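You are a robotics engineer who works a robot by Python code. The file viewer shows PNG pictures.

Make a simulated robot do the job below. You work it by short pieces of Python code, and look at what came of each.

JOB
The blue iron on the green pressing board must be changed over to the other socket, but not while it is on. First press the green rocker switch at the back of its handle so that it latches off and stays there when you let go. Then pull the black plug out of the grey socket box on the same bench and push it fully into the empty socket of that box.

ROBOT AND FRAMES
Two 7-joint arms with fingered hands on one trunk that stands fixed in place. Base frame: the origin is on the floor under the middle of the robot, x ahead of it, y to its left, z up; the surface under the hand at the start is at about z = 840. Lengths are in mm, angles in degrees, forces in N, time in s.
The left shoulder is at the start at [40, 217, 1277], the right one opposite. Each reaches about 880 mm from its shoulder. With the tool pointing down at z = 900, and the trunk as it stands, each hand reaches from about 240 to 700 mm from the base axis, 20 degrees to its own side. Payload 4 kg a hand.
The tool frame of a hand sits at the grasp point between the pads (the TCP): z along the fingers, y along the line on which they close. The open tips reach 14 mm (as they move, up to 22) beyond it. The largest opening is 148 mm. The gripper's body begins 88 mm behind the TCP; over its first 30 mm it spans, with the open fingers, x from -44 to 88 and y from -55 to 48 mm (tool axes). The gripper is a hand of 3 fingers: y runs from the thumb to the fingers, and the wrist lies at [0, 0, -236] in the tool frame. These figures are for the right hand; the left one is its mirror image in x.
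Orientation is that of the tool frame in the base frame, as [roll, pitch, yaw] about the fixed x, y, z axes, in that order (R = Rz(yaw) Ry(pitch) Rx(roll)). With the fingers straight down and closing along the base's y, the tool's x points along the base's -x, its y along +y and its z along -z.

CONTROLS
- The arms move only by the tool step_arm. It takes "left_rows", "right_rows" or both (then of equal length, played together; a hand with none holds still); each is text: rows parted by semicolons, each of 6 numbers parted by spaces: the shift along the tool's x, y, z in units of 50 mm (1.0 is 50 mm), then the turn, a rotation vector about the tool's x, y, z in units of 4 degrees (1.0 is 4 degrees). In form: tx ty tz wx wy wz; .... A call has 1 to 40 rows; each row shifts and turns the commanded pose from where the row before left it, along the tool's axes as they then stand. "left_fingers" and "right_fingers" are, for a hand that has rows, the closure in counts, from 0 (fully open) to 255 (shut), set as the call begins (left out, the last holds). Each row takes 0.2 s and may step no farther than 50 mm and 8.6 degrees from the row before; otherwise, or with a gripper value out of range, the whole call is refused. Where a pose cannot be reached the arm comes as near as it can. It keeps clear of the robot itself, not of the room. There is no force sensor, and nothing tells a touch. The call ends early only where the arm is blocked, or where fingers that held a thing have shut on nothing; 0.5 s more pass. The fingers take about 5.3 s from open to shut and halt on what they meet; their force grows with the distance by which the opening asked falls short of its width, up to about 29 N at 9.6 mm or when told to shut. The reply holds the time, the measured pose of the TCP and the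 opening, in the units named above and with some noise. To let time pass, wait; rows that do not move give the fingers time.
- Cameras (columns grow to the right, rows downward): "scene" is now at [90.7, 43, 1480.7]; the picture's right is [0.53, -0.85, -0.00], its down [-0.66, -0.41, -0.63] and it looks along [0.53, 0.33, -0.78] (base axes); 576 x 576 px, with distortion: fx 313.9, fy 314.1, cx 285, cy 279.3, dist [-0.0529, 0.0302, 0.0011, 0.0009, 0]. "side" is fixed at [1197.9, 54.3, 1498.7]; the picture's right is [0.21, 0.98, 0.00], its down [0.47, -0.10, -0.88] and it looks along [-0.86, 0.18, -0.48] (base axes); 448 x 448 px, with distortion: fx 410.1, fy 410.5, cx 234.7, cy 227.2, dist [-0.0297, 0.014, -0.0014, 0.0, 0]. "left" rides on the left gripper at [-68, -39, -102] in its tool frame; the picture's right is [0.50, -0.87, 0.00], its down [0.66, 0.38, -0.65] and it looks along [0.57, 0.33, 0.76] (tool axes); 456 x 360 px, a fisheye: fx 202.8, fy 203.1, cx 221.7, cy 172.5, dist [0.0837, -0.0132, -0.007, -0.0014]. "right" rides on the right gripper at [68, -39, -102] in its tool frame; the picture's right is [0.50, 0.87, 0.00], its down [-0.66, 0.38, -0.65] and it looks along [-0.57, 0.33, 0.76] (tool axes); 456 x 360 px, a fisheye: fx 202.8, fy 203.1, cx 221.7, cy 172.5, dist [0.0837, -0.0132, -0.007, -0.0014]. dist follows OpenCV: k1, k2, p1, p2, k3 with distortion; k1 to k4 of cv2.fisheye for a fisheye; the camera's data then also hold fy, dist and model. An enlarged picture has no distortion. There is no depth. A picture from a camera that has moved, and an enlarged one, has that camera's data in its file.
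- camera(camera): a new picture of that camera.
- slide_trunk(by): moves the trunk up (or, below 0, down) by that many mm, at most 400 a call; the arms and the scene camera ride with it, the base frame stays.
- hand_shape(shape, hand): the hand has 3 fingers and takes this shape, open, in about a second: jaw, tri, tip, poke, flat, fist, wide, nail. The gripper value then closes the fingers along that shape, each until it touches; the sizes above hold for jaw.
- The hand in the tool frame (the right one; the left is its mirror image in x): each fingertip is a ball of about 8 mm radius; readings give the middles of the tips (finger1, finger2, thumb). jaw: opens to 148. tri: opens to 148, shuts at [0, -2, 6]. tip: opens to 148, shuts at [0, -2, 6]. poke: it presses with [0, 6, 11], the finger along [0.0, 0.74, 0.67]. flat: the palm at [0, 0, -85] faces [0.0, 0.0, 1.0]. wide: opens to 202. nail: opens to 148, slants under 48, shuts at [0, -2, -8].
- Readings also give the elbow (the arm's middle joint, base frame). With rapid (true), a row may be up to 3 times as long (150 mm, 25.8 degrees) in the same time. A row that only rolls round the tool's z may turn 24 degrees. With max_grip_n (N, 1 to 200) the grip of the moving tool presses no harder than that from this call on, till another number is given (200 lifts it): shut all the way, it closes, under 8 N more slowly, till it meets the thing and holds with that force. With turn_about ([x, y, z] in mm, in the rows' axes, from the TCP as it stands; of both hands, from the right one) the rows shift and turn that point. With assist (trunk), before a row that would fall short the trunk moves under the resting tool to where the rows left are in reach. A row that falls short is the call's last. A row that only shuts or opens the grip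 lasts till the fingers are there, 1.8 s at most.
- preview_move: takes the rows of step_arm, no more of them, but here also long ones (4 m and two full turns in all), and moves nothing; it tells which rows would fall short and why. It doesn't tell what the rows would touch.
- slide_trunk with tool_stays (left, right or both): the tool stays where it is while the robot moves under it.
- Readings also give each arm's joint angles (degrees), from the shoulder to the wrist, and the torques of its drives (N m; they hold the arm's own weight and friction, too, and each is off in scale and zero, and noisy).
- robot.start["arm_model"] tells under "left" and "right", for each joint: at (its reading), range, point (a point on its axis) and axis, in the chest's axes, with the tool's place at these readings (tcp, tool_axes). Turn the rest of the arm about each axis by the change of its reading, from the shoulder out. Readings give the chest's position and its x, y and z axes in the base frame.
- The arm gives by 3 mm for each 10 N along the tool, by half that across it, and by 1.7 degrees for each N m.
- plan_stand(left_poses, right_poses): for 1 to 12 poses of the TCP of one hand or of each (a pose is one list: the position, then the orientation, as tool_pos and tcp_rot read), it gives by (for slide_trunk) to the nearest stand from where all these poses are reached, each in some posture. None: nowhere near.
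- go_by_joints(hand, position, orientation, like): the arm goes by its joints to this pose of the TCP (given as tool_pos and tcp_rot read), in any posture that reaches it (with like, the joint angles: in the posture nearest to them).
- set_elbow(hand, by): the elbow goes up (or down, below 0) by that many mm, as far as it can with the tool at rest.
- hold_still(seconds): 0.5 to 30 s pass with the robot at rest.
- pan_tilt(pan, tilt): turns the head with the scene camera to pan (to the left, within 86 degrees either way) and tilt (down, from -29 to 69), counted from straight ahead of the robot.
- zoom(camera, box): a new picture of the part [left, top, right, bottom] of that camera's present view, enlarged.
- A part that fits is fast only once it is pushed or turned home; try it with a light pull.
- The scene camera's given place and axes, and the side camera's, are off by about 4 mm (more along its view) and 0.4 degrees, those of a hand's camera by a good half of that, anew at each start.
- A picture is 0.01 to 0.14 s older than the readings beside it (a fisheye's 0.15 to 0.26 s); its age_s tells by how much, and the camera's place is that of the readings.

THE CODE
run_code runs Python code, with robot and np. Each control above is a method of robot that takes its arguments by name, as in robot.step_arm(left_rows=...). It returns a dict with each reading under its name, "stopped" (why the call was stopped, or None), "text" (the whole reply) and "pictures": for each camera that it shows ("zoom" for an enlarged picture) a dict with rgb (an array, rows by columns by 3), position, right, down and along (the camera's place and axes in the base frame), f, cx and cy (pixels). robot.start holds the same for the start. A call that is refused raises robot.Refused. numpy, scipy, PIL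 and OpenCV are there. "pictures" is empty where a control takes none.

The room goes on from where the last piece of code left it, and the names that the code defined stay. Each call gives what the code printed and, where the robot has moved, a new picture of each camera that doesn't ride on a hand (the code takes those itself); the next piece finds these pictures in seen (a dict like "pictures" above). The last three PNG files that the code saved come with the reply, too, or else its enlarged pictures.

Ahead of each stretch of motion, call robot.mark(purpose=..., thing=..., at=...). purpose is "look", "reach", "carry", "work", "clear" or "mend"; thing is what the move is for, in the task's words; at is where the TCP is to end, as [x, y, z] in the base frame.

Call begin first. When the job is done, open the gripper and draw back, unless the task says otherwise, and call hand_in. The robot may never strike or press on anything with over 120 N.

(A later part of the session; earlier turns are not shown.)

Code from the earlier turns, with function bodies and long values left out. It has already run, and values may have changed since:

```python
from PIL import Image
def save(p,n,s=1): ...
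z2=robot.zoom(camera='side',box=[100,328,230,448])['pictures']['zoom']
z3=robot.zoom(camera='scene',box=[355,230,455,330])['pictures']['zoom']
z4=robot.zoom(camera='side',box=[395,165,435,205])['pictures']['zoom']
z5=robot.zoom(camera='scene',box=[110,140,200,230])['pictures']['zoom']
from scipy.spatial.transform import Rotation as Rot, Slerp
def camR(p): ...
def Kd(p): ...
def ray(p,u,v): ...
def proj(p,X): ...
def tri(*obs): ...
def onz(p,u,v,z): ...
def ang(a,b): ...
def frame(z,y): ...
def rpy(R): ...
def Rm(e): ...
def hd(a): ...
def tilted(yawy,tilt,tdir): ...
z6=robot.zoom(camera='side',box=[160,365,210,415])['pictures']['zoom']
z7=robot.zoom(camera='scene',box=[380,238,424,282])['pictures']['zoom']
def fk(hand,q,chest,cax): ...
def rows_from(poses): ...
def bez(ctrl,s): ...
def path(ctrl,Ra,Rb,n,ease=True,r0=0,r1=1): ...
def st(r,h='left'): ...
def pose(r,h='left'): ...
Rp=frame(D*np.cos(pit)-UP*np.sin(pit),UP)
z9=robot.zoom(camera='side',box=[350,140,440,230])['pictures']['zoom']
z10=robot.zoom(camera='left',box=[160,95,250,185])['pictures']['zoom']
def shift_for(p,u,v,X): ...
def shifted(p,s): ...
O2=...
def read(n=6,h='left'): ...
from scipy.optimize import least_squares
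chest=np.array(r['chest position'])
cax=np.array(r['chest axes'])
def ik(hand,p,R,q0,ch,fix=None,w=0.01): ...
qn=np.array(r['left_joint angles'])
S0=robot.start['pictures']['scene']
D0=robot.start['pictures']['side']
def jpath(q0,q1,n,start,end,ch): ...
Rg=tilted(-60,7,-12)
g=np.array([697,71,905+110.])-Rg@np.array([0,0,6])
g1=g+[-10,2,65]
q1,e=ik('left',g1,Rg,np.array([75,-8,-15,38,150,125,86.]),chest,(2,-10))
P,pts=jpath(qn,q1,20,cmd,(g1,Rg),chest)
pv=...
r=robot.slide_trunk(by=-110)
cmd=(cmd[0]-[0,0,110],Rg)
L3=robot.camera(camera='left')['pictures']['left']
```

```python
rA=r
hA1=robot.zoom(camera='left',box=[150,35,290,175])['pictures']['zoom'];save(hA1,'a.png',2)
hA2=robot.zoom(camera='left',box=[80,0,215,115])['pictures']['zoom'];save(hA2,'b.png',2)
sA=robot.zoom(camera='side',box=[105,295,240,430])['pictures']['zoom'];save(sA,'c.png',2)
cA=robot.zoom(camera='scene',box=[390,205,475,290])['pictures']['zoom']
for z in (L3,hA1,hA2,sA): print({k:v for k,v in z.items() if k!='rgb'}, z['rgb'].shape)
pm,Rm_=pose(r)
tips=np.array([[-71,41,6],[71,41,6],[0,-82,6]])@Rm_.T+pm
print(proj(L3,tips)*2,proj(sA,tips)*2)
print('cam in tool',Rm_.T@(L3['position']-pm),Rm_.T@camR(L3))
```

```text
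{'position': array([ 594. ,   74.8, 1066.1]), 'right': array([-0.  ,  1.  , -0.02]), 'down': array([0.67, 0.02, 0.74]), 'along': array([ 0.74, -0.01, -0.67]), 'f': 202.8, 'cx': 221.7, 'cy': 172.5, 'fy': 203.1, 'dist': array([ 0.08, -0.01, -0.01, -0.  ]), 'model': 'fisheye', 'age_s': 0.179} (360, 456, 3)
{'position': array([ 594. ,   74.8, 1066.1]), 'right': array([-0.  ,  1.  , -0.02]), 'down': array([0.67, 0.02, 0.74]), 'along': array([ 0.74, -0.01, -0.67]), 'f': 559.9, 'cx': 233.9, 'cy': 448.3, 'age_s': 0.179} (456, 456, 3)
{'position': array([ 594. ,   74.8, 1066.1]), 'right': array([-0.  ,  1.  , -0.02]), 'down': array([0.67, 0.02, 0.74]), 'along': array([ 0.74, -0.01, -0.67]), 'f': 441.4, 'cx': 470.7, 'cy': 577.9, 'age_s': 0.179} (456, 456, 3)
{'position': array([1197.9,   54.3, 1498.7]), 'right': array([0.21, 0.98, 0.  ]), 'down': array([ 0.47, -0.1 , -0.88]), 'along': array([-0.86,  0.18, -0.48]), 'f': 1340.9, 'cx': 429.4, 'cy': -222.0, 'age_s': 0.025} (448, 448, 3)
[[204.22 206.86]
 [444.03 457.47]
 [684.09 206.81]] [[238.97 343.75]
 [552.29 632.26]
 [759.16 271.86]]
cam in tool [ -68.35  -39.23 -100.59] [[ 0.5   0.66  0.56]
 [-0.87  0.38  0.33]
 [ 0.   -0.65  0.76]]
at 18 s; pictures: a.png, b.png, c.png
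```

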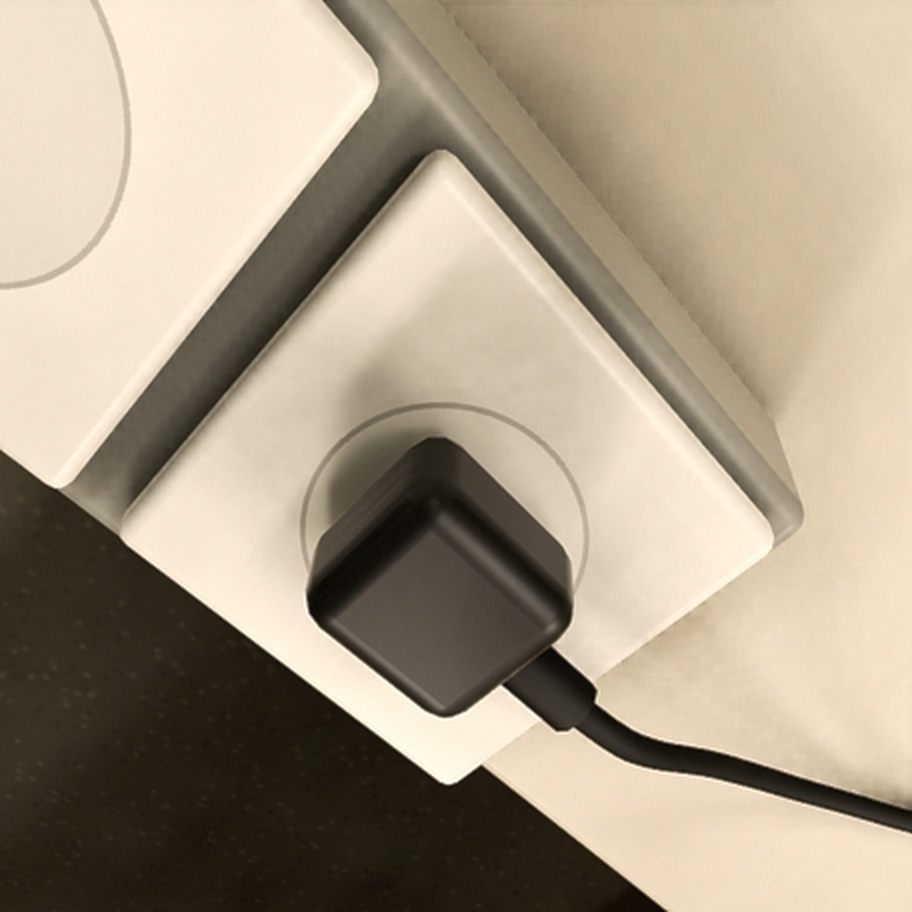

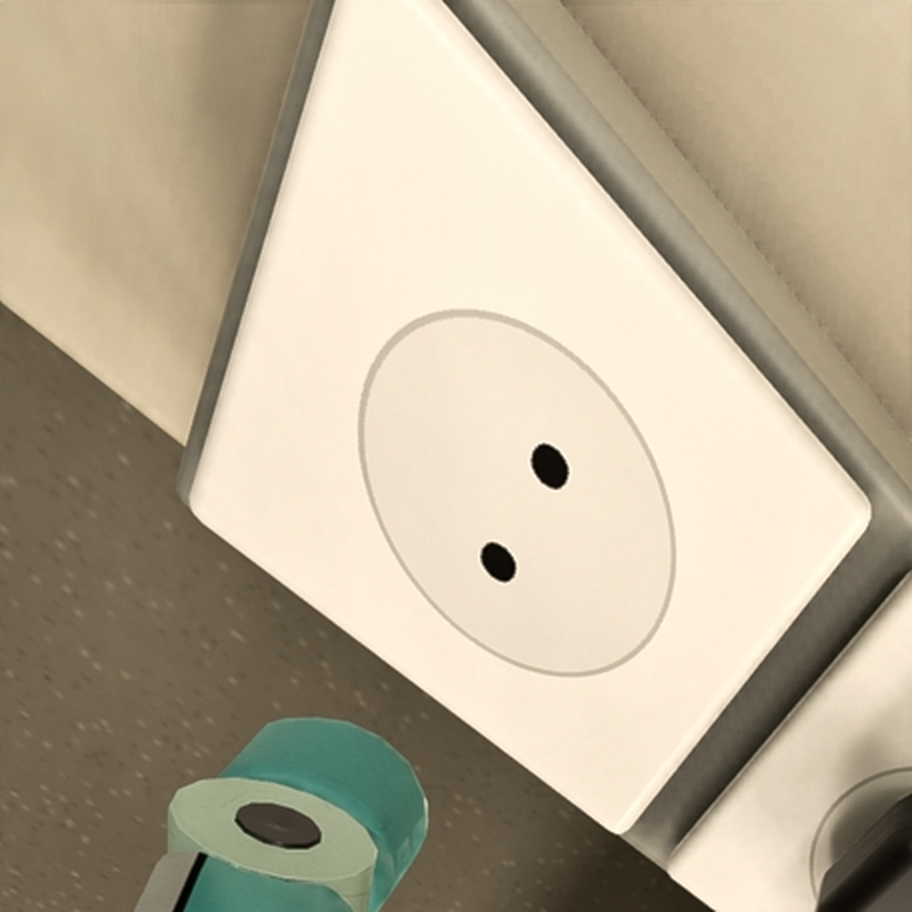

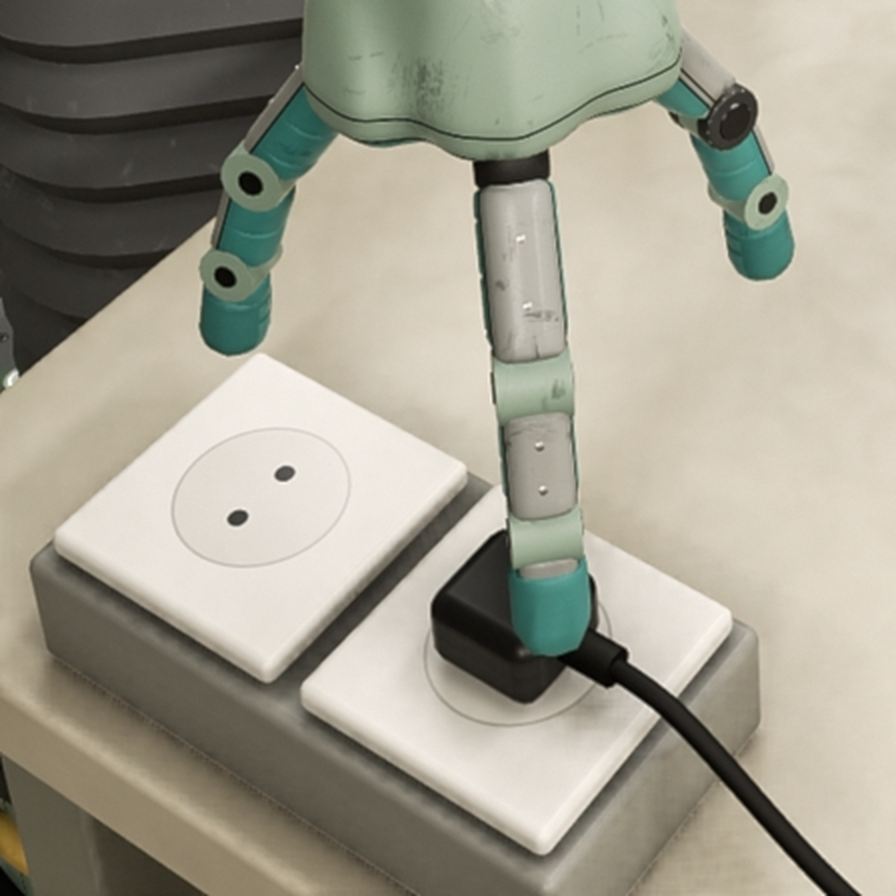

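```python
from scipy.ndimage import map_coordinates, gaussian_filter
def gray(p): return np.asarray(p['rgb'],float).mean(2)
def blob(p,u,v,rad):
    G=gray(p);yy,xx=np.mgrid[:G.shape[0],:G.shape[1]];m=(xx-u)**2+(yy-v)**2<rad**2
    hi=np.percentile(G[m],85);lo=G[m].min();w=np.clip((hi-G)/(hi-lo)*1.6-0.3,0,1)*m
    return (w*xx).sum()/w.sum(),(w*yy).sum()/w.sum()
def ringpts(p,c,angs,r0=22.5,span=3):
    G=gaussian_filter(gray(p),0.7);out=[]
    for a in angs:
        rr=np.linspace(r0-span,r0+span,61);uv=proj(p,c+rr[:,None]*hd(a))
        if uv.min()<1 or uv.max()>G.shape[0]-2: continue
        g_=map_coordinates(G,[uv[:,1],uv[:,0]],order=3)
        if g_.min()<0.55*g_.max(): continue
        g_=g_-np.linspace(g_[0],g_[-1],61);i=g_.argmin()
        if 5<i<55 and g_[i]<-4: out.append(uv[i])
    return np.array(out)
def circ(p,uv,z):
    X=np.array([onz(p,u,v,z) for u,v in uv])
    s=least_squares(lambda a:np.hypot(X[:,0]-a[0],X[:,1]-a[1])-a[2],[X[:,0].mean(),X[:,1].mean(),22],loss='soft_l1',f_scale=0.1)
    return s.x,np.median(np.abs(s.fun)),len(uv)
holes={'hA':(hA2,blob(hA2,274.5,233,16),blob(hA2,249,281,16)),'side':(z2,blob(z2,165,149.5,9),blob(z2,140.5,172.5,9)),'scene':(z3,blob(z3,348,357,12),blob(z3,389,348.5,12))}
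rings={}
for k,(p,a,b) in holes.items():
    A_,B_=onz(p,*a,890),onz(p,*b,890);c2=(A_+B_)/2
    p1={'hA':hA1,'side':z6,'scene':z7}[k]
    u2=ringpts(p,c2,range(0,360,6));u1=ringpts(p1,c2+hd(45.3)*94,range(0,360,4),span=2.5)
    rings[k]=(p,u2,p1,u1)
    f2,f1=circ(p,u2,890),circ(p1,u1,890)
    print(k,c2,ang(B_,A_),f2,f1,ang(np.r_[f2[0][:2],0],np.r_[f1[0][:2],0]))
t1=robot.zoom(camera='left',box=[65,75,135,145])['pictures']['zoom'];t2=robot.zoom(camera='left',box=[310,75,380,145])['pictures']['zoom'];t3=robot.zoom(camera='left',box=[190,205,255,270])['pictures']['zoom']
Image.fromarray(np.hstack([t['rgb'] for t in (t1,t3,t2)])).save('a.png')
print(proj(t1,tips[0]),proj(t3,tips[1])+[456,0],proj(t2,tips[2])+[912,0])
```

```text
hA [630.97   1.69 890.  ] (135.0, 18.7) (array([630.98,   1.71,  24.46]), np.float64(0.04422386527458677), 60) (array([696.36,  68.05,  23.64]), np.float64(0.06936009968422319), 24) (45.4, 93.1)
side [626.69   0.06 890.  ] (135.4, 19.2) (array([626.66,   0.07,  24.93]), np.float64(0.010083269416274021), 21) (array([688.96,  55.52,  33.57]), np.float64(0.05670409127609588), 4) (41.7, 83.4)
scene [632.71   7.65 890.  ] (135.2, 18.8) (array([632.81,   7.69,  24.65]), np.float64(0.04092622300498405), 39) (array([698.44,  75.61,  23.15]), np.float64(0.08937013507714298), 19) (46.0, 94.4)
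[[271.93 223.04]] [[680.44 156.81]] [[1090.54  223.49]]
at 18 s; pictures: a.png
```

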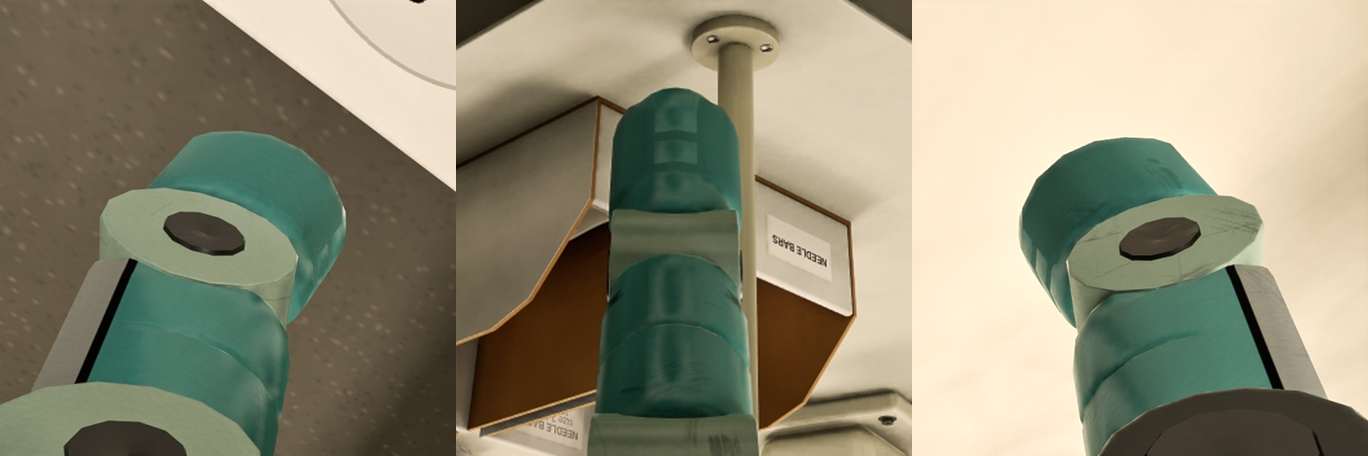

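```python
for k,(p,a,b) in holes.items():
    c2=(onz(p,*a,890)+onz(p,*b,890))/2
    p1={'hA':hA1,'side':z6,'scene':z7}[k]
    u2=ringpts(p,c2,range(0,360,6),24.6,2);u1=ringpts(p1,c2+hd(45.3)*94,range(0,360,4),24.6,2)
    rings[k]=(p,u2,p1,u1)
    f2,f1=circ(p,u2,890),circ(p1,u1,890)
    print(k,np.linalg.norm(onz(p,*a,890)-onz(p,*b,890)),f2,f1,ang(np.r_[f2[0][:2],0],np.r_[f1[0][:2],0]))
def corr(p,c):
    q=dict(p);R=camR(p);U,_,V=np.linalg.svd(R);R=U@V
    q['position']=np.array(p['position'])+R@c[:3];R=R@Rot.from_rotvec(c[3:6],degrees=True).as_matrix()
    q['right'],q['down'],q['along']=R.T;return q
def perp(p,u,v,X): return shift_for(p,u,v,X)
tipA=np.array([396.09,573.6,1125.44])
def res(x):
    cs={'hA':x[0:6],'side':x[6:12],'scene':x[12:18]};c2=x[18:21];yaw,dist,rad=x[21:24];c1=c2+hd(yaw)*dist;Ox=x[24:27]
    o=list(x[0:3]/1.5)+list(x[3:6]/0.2)+list(x[6:9]/3)+list(x[9:12]/.3)+list(x[12:15]/3)+list(x[15:18]/.3)
    for k,c in cs.items():
        p,a,b=holes[k];p=corr(p,c)
        o+=list((onz(p,*a,c2[2])-c2-9.5*hd(yaw+90))[:2]/.08)+list((onz(p,*b,c2[2])-c2+9.5*hd(yaw+90))[:2]/.08)
        _,u2,p1,u1=rings[k];p1=corr(p1,c)
        o+=[(np.linalg.norm(onz(p,u,v,c2[2])-c2)-rad)/.2 for u,v in u2[::3]]+[(np.linalg.norm(onz(p1,u,v,c2[2])-c1)-rad)/.2 for u,v in u1[::2]]
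    for (u,v),X in zip(((235,320),(550,615),(760,246)),tips): o+=list(perp(corr(sA,cs['side']),u/2,v/2,X)/.8)
    for t,(u,v),X in zip((t1,t3,t2),((250,227),(676-456,153),(1113-912,232)),tips): o+=list(perp(corr(t,cs['hA']),u,v,X)/.8)
    o+=list(perp(corr(z9,cs['side']),146,203.5,tipA)/.8)+list(perp(corr(z10,cs['hA']),313.5,309,tipA)/.8)
    o+=list(perp(corr(z10,cs['hA']),162,197,Ox)/.6)+list(perp(corr(z4,cs['side']),121,259,Ox)/.4)+list(perp(corr(z5,cs['scene']),274/1.5,188,Ox)/.4)
    return np.array(o)
x0=np.r_[np.zeros(18),631,2,889,45.3,94,24.7,O2]
sol=least_squares(res,x0,loss='soft_l1');X=sol.x;print(X[:6],X[6:12],X[12:18],X[18:24],X[24:],sol.cost)
CH,CS,CC=X[:6],X[6:12],X[12:18];C2=X[18:21];YAW=X[21];C1=C2+hd(YAW)*X[22];RAD=X[23];print('C1',C1,'C2',C2)
for a,b,c in (((372,205),(440,447),(438,522)),((228,355),(602,420),(333,617)),((420,472),(517,283),(444,708)),((568,315),(352,305),(552,622))):
    print(tri((corr(z6,CS),a[0]/2,a[1]/2),(corr(z7,CC),b[0]/1.5,b[1]/1.5),(corr(hA1,CH),c[0]/2,c[1]/2)))
print([onz(corr(hA1,CH),u/2,v/2,909) for u,v in ((307,603),(573,606))])
```

```text
hA 18.72187520211801 (array([630.99,   1.7 ,  24.46]), np.float64(0.04085056729707581), 60) (array([696.98,  67.2 ,  24.61]), np.float64(0.030299599877912087), 50) (44.8, 93.0)
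side 19.19736139089213 (array([626.66,   0.09,  25.03]), np.float64(0.029844746890393736), 60) (array([693.82,  67.69,  25.49]), np.float64(0.048510733427439945), 28) (45.2, 95.3)
scene 18.840771282021507 (array([632.86,   7.71,  24.68]), np.float64(0.04353317875344942), 45) (array([698.88,  73.7 ,  25.06]), np.float64(0.04710051777868429), 45) (45.0, 93.3)
[ 0.77  0.29  1.14 -0.04 -0.08 -0.27] [-1.75  3.42  3.35 -0.25  0.14 -0.09] [ 1.02  2.03 -4.7  -0.07  0.2   0.2 ] [632.75   0.86 887.69  45.02  93.97  24.82] [ 431.46  622.42 1116.9 ] 45.51739414652558
C1 [699.18  67.33 887.69] C2 [632.75   0.86 887.69]
(array([682.35,  66.79, 910.81]), [0.2, 0.8, 1.0])
(array([698.29,  50.47, 911.26]), [0.6, 0.6, 0.2])
(array([716.14,  67.71, 911.46]), [0.3, 0.8, 0.5])
(array([699.93,  84.68, 911.03]), [0.5, 1.1, 1.4])
[array([697.46,  46.06, 909.  ]), array([697.18,  89.09, 909.  ])]
at 18 s; pictures: none, as the robot has not moved
```

```python
Rg=tilted(-60,7.5,-10)
ctr=np.array([C1[0]+3.2,C1[1],900.5])
G=ctr-Rg@np.array([0,0,6]);off=np.array([1.6,0.3,0.1])
P=path([cmd[0],G+off+[0,0,40],G+off],cmd[1],Rg,12)
pv=robot.preview_move(left_rows=rows_from(P+[(G+off+[2,0,0],Rg),(G+off+[2,0,45],Rg)]))['text'];print(pv)
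assert 'every row is in reach' in pv
robot.mark(purpose='reach',thing='black plug',at=[float(v) for v in G])
r=robot.step_arm(left_rows=rows_from(P),left_fingers=155);st(r);cmd=P[-1];print(G,rpy(Rg));rB=r
hB=robot.zoom(camera='left',box=[142,85,302,245])['pictures']['zoom'];save(hB,'a.png',2)
LB=robot.camera(camera='left')['pictures']['left'];save(LB,'b.png',2)
sB=robot.zoom(camera='side',box=[140,335,230,425])['pictures']['zoom'];save(sB,'c.png',2)
```

```text
every row is in reach
left fingertips at the last pose, as now bent (base frame): [[664.0, -2.0, 940.0], [785.0, 68.0, 955.0], [664.0, 139.0, 937.0]]
t 21.2 stopped None
  tool_pos [702.8, 68.4, 905.9]
  tcp_rot [175.4, -5.8, 30.4]
  opening 58.4
  fingertips [[-31.3, 18.5, 6.3], [31.8, 18.8, 5.6], [0.1, -37.2, 4.7]]
  joint angles [79.7, -16.4, 22.8, 20.2, 118.7, 110.4, 92.4]
  joint torques [20.95, -0.42, -0.56, 2.84, 0.03, 0.11, 0.07]
  elbow [393.8, 125.3, 1130.2]
  chest [5.4, -0.5, 1165.7]
[701.6   67.47 906.45] [175.16  -5.74  30.24]
at 21 s; pictures: scene, side, a.png, b.png, c.png
```

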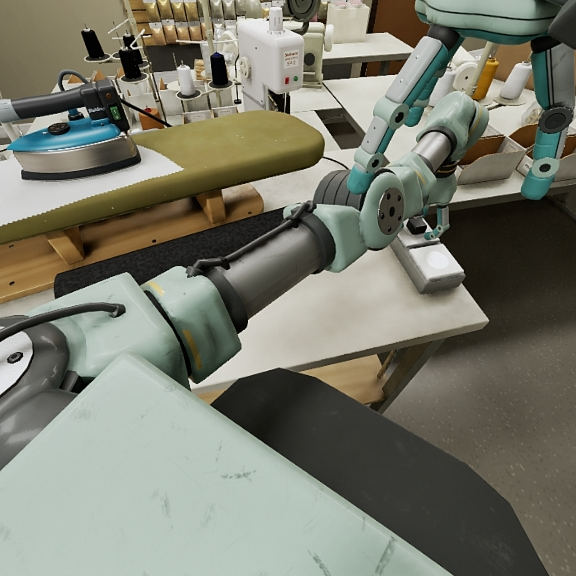

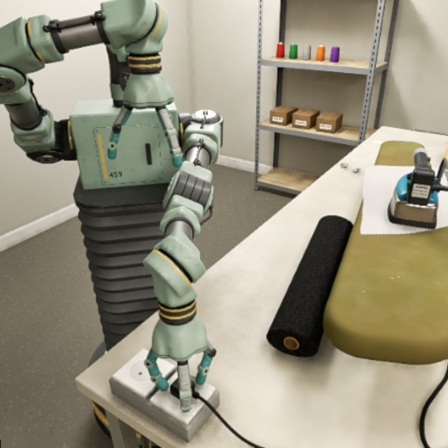

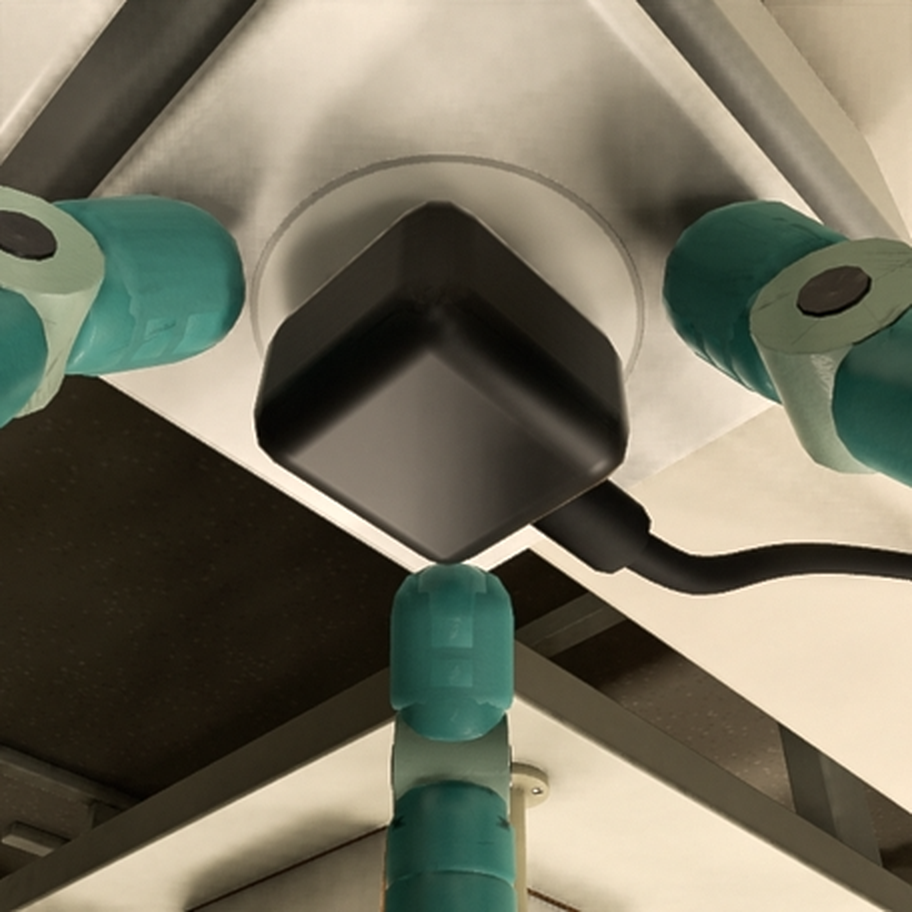

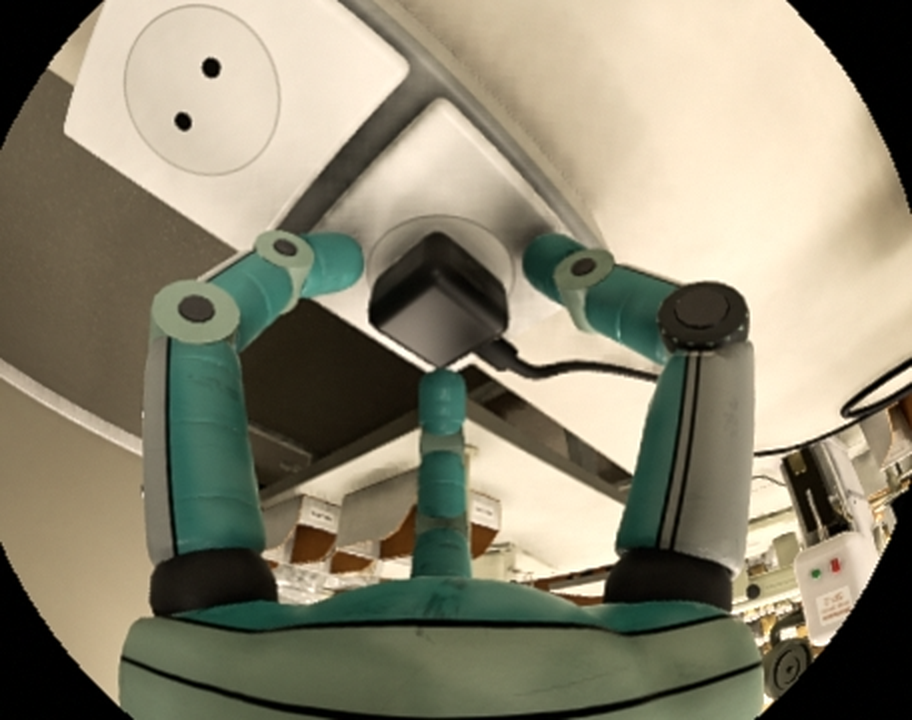

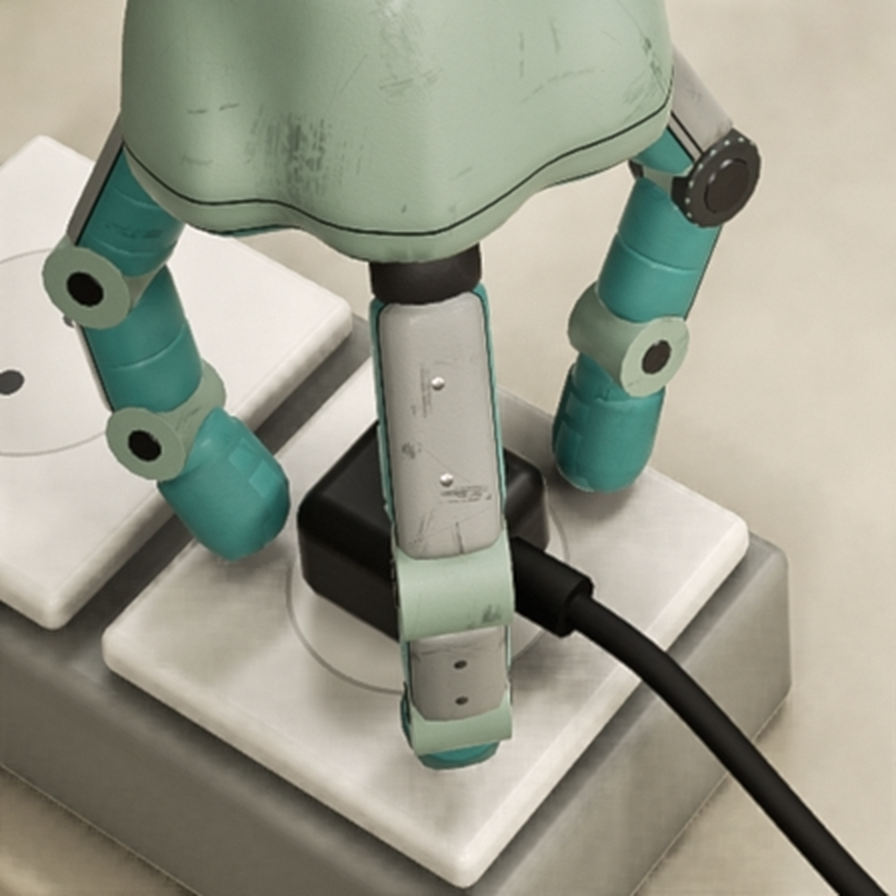

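```python
def ringfit(p,c,span=2.5,angs=range(0,360,3)):
    p=corr(p,CH);uv=ringpts(p,c,angs,RAD,span)
    s=least_squares(lambda a:[np.linalg.norm(onz(p,u,v,a[2])-a)-RAD for u,v in uv],c,loss='cauchy',f_scale=0.1)
    return s.x,np.median(np.abs(s.fun)),len(uv)
hB2=robot.zoom(camera='left',box=[50,0,160,100])['pictures']['zoom']
print(ringfit(hB,C1),ringfit(hB2,C2),ringfit(hA1,C1),ringfit(hA2,C2))
pm,Rm_=pose(rB)
print('cam in tool',Rm_.T@(hB['position']-pm), Rm_.T@(corr(hB,CH)['position']-pm))
print(np.array(rB['left_fingertips'])@Rm_.T+pm-C1)
for c,d in (((438,522),(433,347)),((333,617),(290,462)),((444,708),(445,554)),((552,622),(594,468))):
    print(tri((corr(hA1,CH),c[0]/2,c[1]/2),(corr(hB,CH),d[0]/2,d[1]/2)))
```

```text
(array([700.28,  68.1 , 888.8 ]), np.float64(0.05802414757264884), 51) (array([634.16,   1.37, 888.06]), np.float64(0.02717088472789264), 120) (array([699.1 ,  67.35, 887.87]), np.float64(0.009343552596785543), 65) (array([632.84,   0.72, 887.33]), np.float64(0.032594983179750514), 120)
cam in tool [ -67.41  -39.59 -100.91] [ -66.19  -39.77 -100.24]
[[-13.23 -30.79  10.28]
 [ 40.98   0.74  17.37]
 [-14.19  33.17  10.59]]
(array([676.75,  67.92, 919.85]), [0.2, 0.2])
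(array([693.46,  52.08, 918.91]), [0.4, 0.4])
(array([714.12,  68.45, 914.29]), [0.2, 0.2])
(array([694.47,  84.96, 917.82]), [0.4, 0.4])
at 21 s; pictures: 083_zoom.png
```

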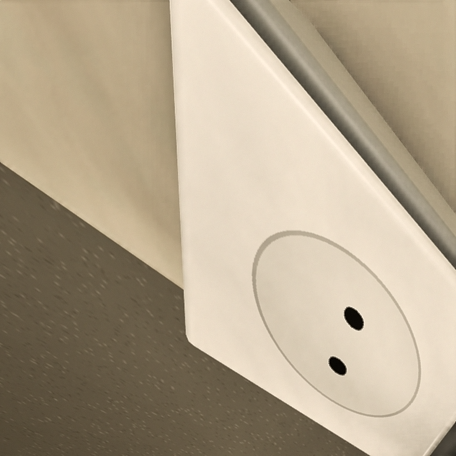

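```python
goal=cmd[0]+[-0.8,-1.0,0.5]
robot.mark(purpose='reach',thing='black plug',at=[float(v) for v in goal])
P=[cmd]+[(goal,Rg)]*7
r=robot.step_arm(left_rows=rows_from(P),left_fingers=255);st(r);cmd=P[-1];rC=r;cmdC=cmd
def looks(box=[140,335,230,425]):
    h=robot.zoom(camera='left',box=[142,65,302,225])['pictures']['zoom'];save(h,'a.png',2)
    s=robot.zoom(camera='side',box=box)['pictures']['zoom'];save(s,'b.png',2)
    c=robot.zoom(camera='scene',box=[390,200,470,280])['pictures']['zoom'];save(c,'c.png',1.5)
    return h,s,c
hC,sC,cC=looks();print(ringfit(hC,C1))
```

```text
t 23.1 stopped None
  tool_pos [701.5, 66.3, 904.7]
  tcp_rot [175.2, -5.6, 30.4]
  opening 37.7
  fingertips [[-22.2, 11.9, 5.3], [22.7, 14.1, 6.7], [-0.2, -24.6, 5.1]]
  joint angles [78.9, -16.8, 22.4, 22.1, 118.2, 111.8, 91.3]
  joint torques [22.76, -1.74, -1.0, 4.24, 0.12, -0.13, 0.05]
  elbow [391.5, 122.7, 1126.1]
  chest [5.7, -0.4, 1165.6]
(array([698.02,  67.66, 889.79]), np.float64(0.04694059909069992), 41)
at 23 s; pictures: scene, side, a.png, b.png, c.png
```

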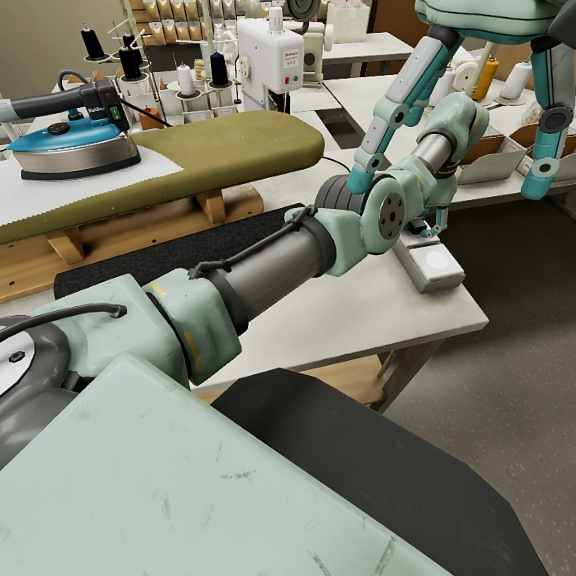

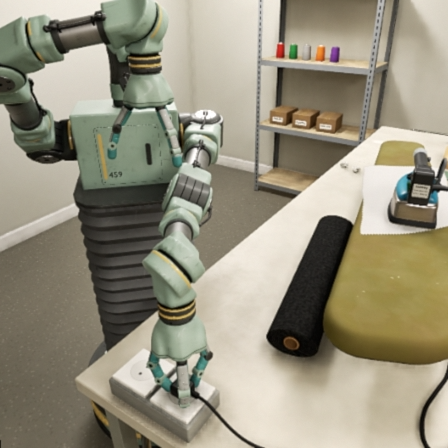

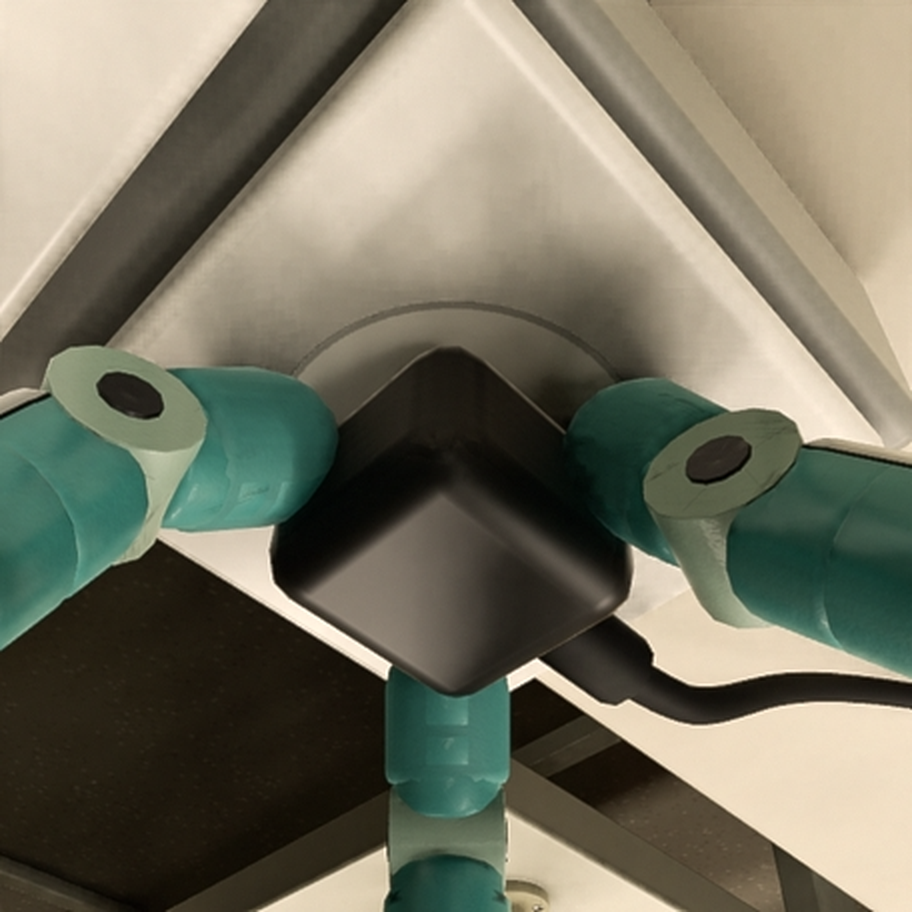

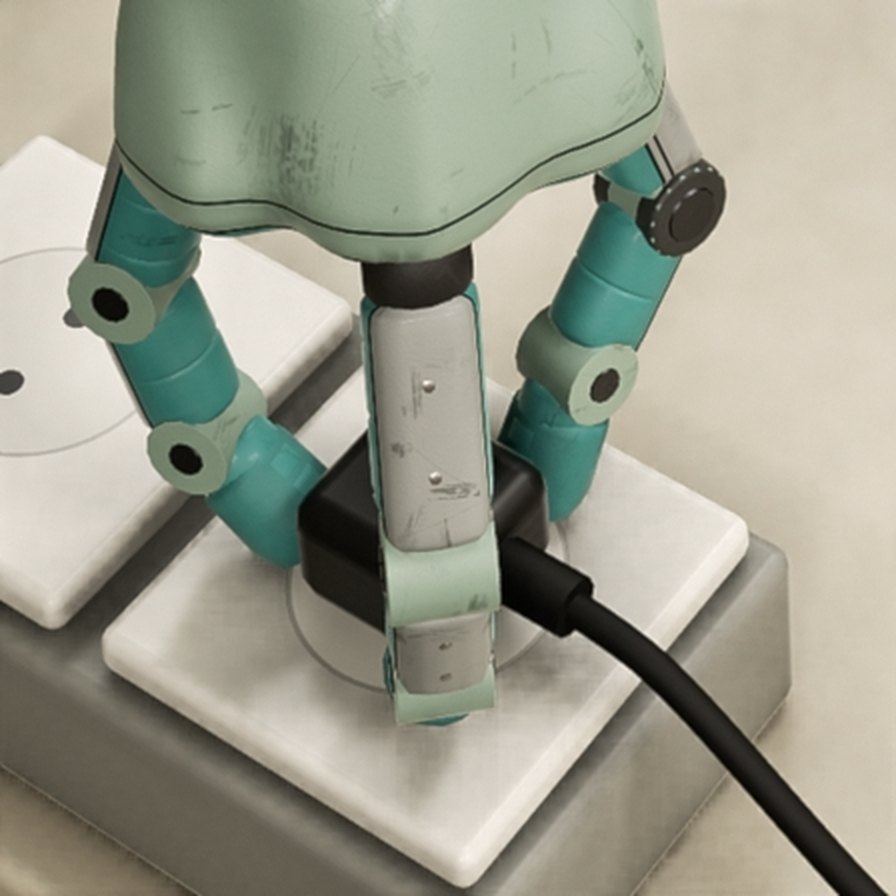

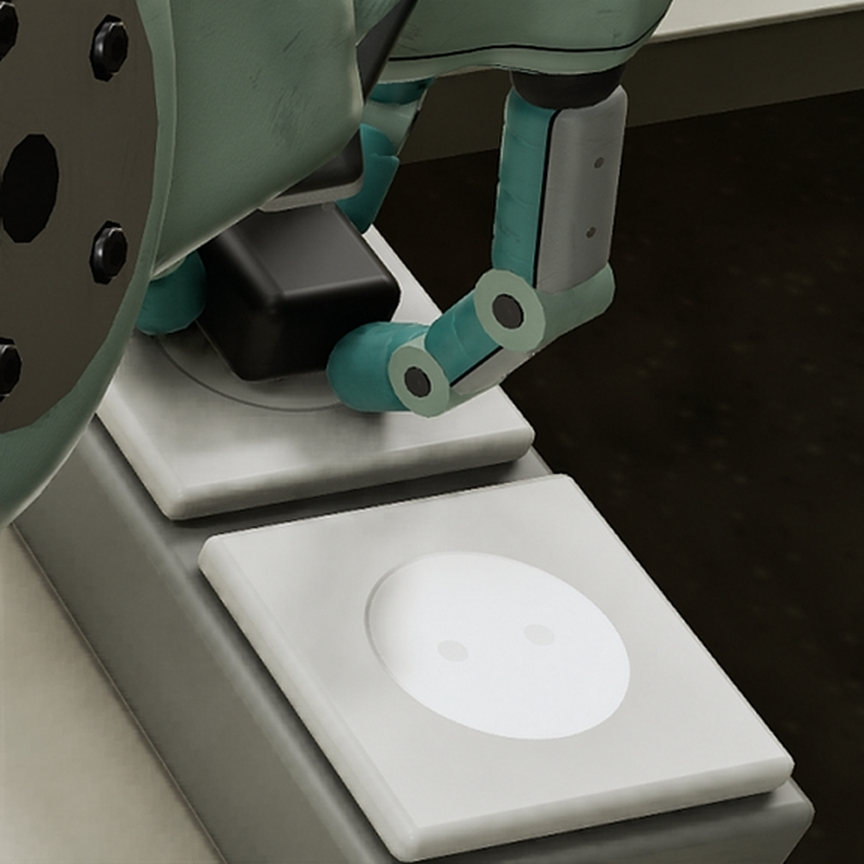

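```python
LC=robot.camera(camera='left')['pictures']['left']
hC2=robot.zoom(camera='left',box=[50,0,160,100])['pictures']['zoom']
goal=cmd[0]+[0,0,12]
robot.mark(purpose='work',thing='black plug',at=[float(v) for v in goal])
P=path([cmd[0],goal],Rg,Rg,5,ease=False)
r=robot.step_arm(left_rows=rows_from(P));st(r);cmd=P[-1];print(cmd[0])
hD,sD,cD=looks()
```

```text
t 24.7 stopped None
  tool_pos [702.9, 66.9, 918.1]
  tcp_rot [175.1, -5.8, 30.4]
  opening 37.7
  fingertips [[-22.2, 11.9, 5.3], [22.7, 14.1, 6.7], [0.2, -24.3, 6.0]]
  joint angles [78.9, -17.1, 21.8, 24.6, 117.0, 115.1, 89.0]
  joint torques [25.14, 0.76, -1.16, 4.99, -0.35, -0.66, 0.08]
  elbow [393.0, 121.9, 1126.4]
  chest [5.6, -0.6, 1165.8]
[702.4   66.77 919.05]
at 25 s; pictures: scene, side, a.png, b.png, c.png
```

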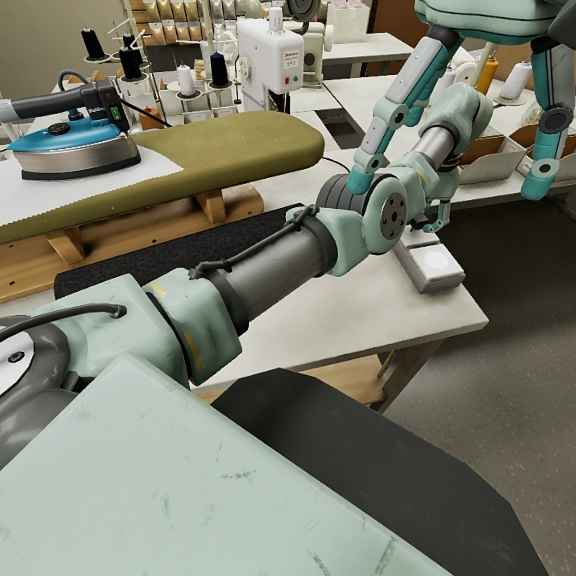

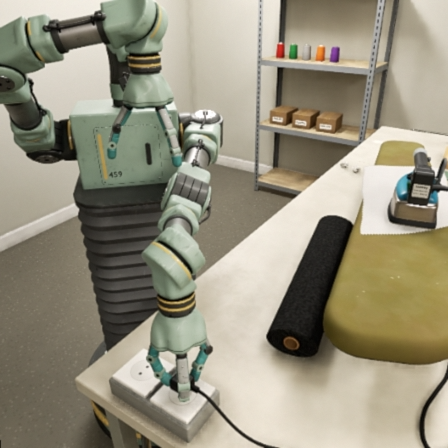

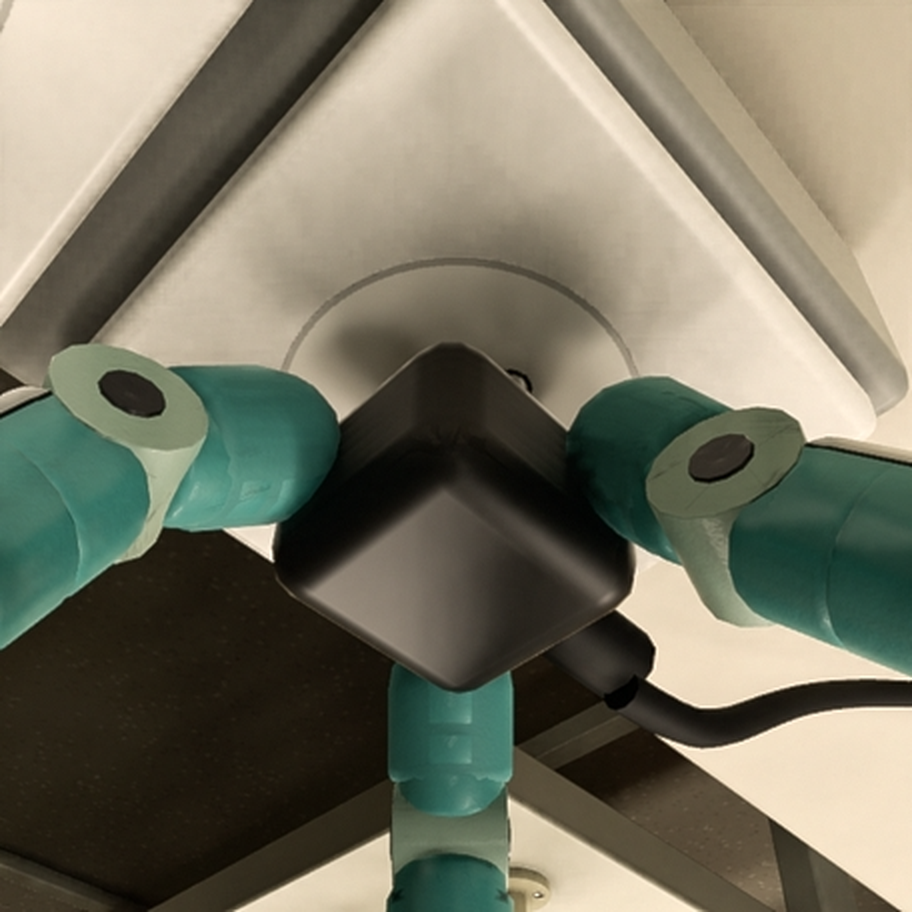

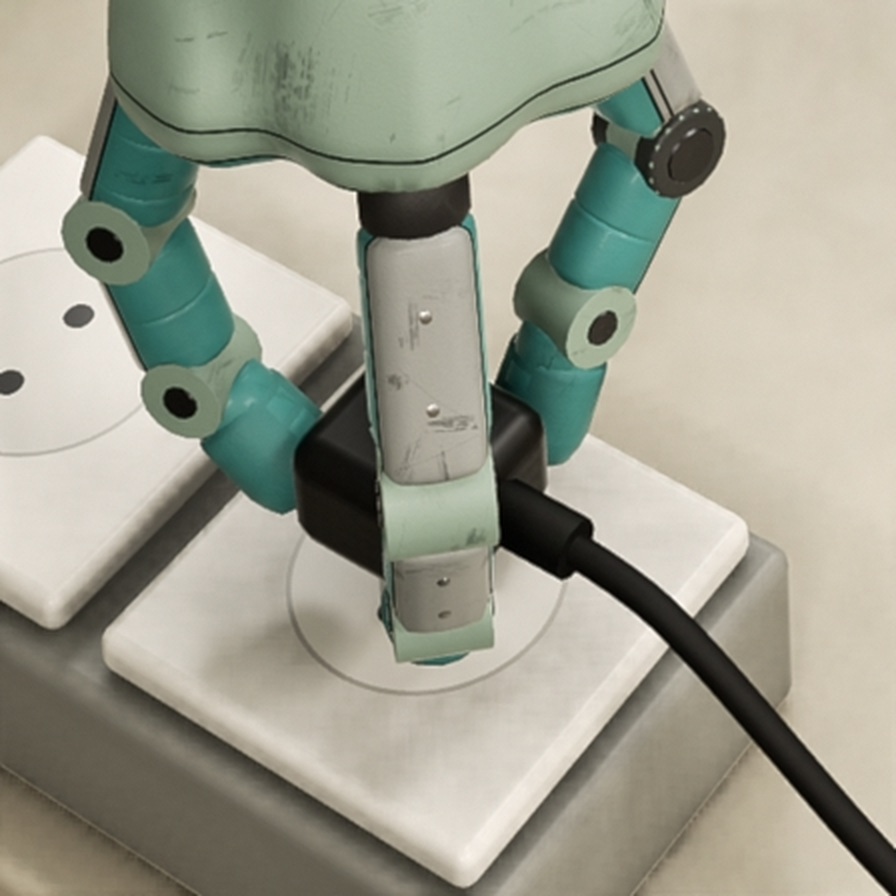

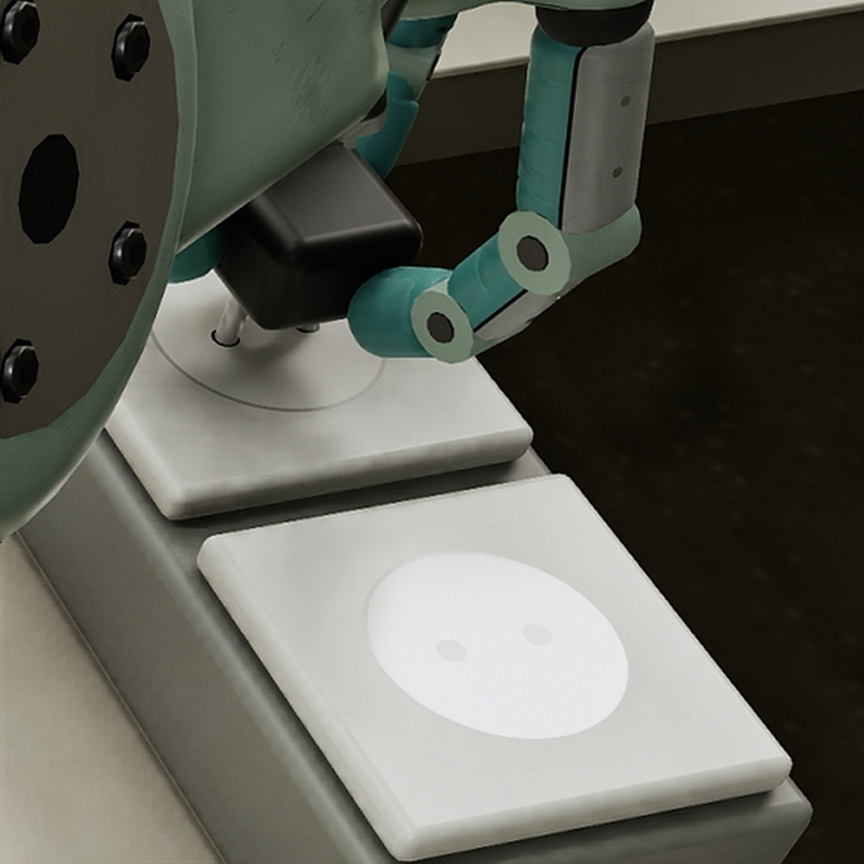

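```python
rD=r;cmdD=cmd
top=cmd[0]+[0,0,16];dv=C2-C1
goal=cmdC[0]+dv+[0.6,0,24]
robot.mark(purpose='carry',thing='black plug',at=[float(v) for v in goal])
P=path([cmd[0],top],Rg,Rg,3,ease=False)+path([top,top+[0,0,16],goal+[0,0,20],goal],Rg,Rg,10)[1:]
pv=robot.preview_move(left_rows=rows_from(P))['text'];print(pv)
assert 'every row is in reach' in pv
r=robot.step_arm(left_rows=rows_from(P));st(r);cmd=P[-1];print(cmd[0]);rE=r
hE,sE,cE=looks([100,315,190,405])
```

```text
every row is in reach
left fingertips at the last pose, as now bent (base frame): [[623.0, -20.0, 923.0], [662.0, 0.0, 927.0], [623.0, 22.0, 923.0]]
t 28.0 stopped None
  tool_pos [633.2, 1.2, 930.6]
  tcp_rot [175.2, -5.8, 30.4]
  opening 37.3
  fingertips [[-16.1, 10.1, 3.0], [17.9, 12.3, 3.9], [-0.3, -26.7, 5.2]]
  joint angles [64.5, -17.0, -12.5, 56.9, 118.4, 153.2, 78.0]
  joint torques [21.43, -2.4, 0.33, 4.22, -0.06, 0.1, -0.01]
  elbow [366.5, 102.3, 1042.5]
  chest [5.8, -0.8, 1165.2]
[636.58   0.3  931.05]
at 29 s; pictures: scene, side, a.png, b.png, c.png
```

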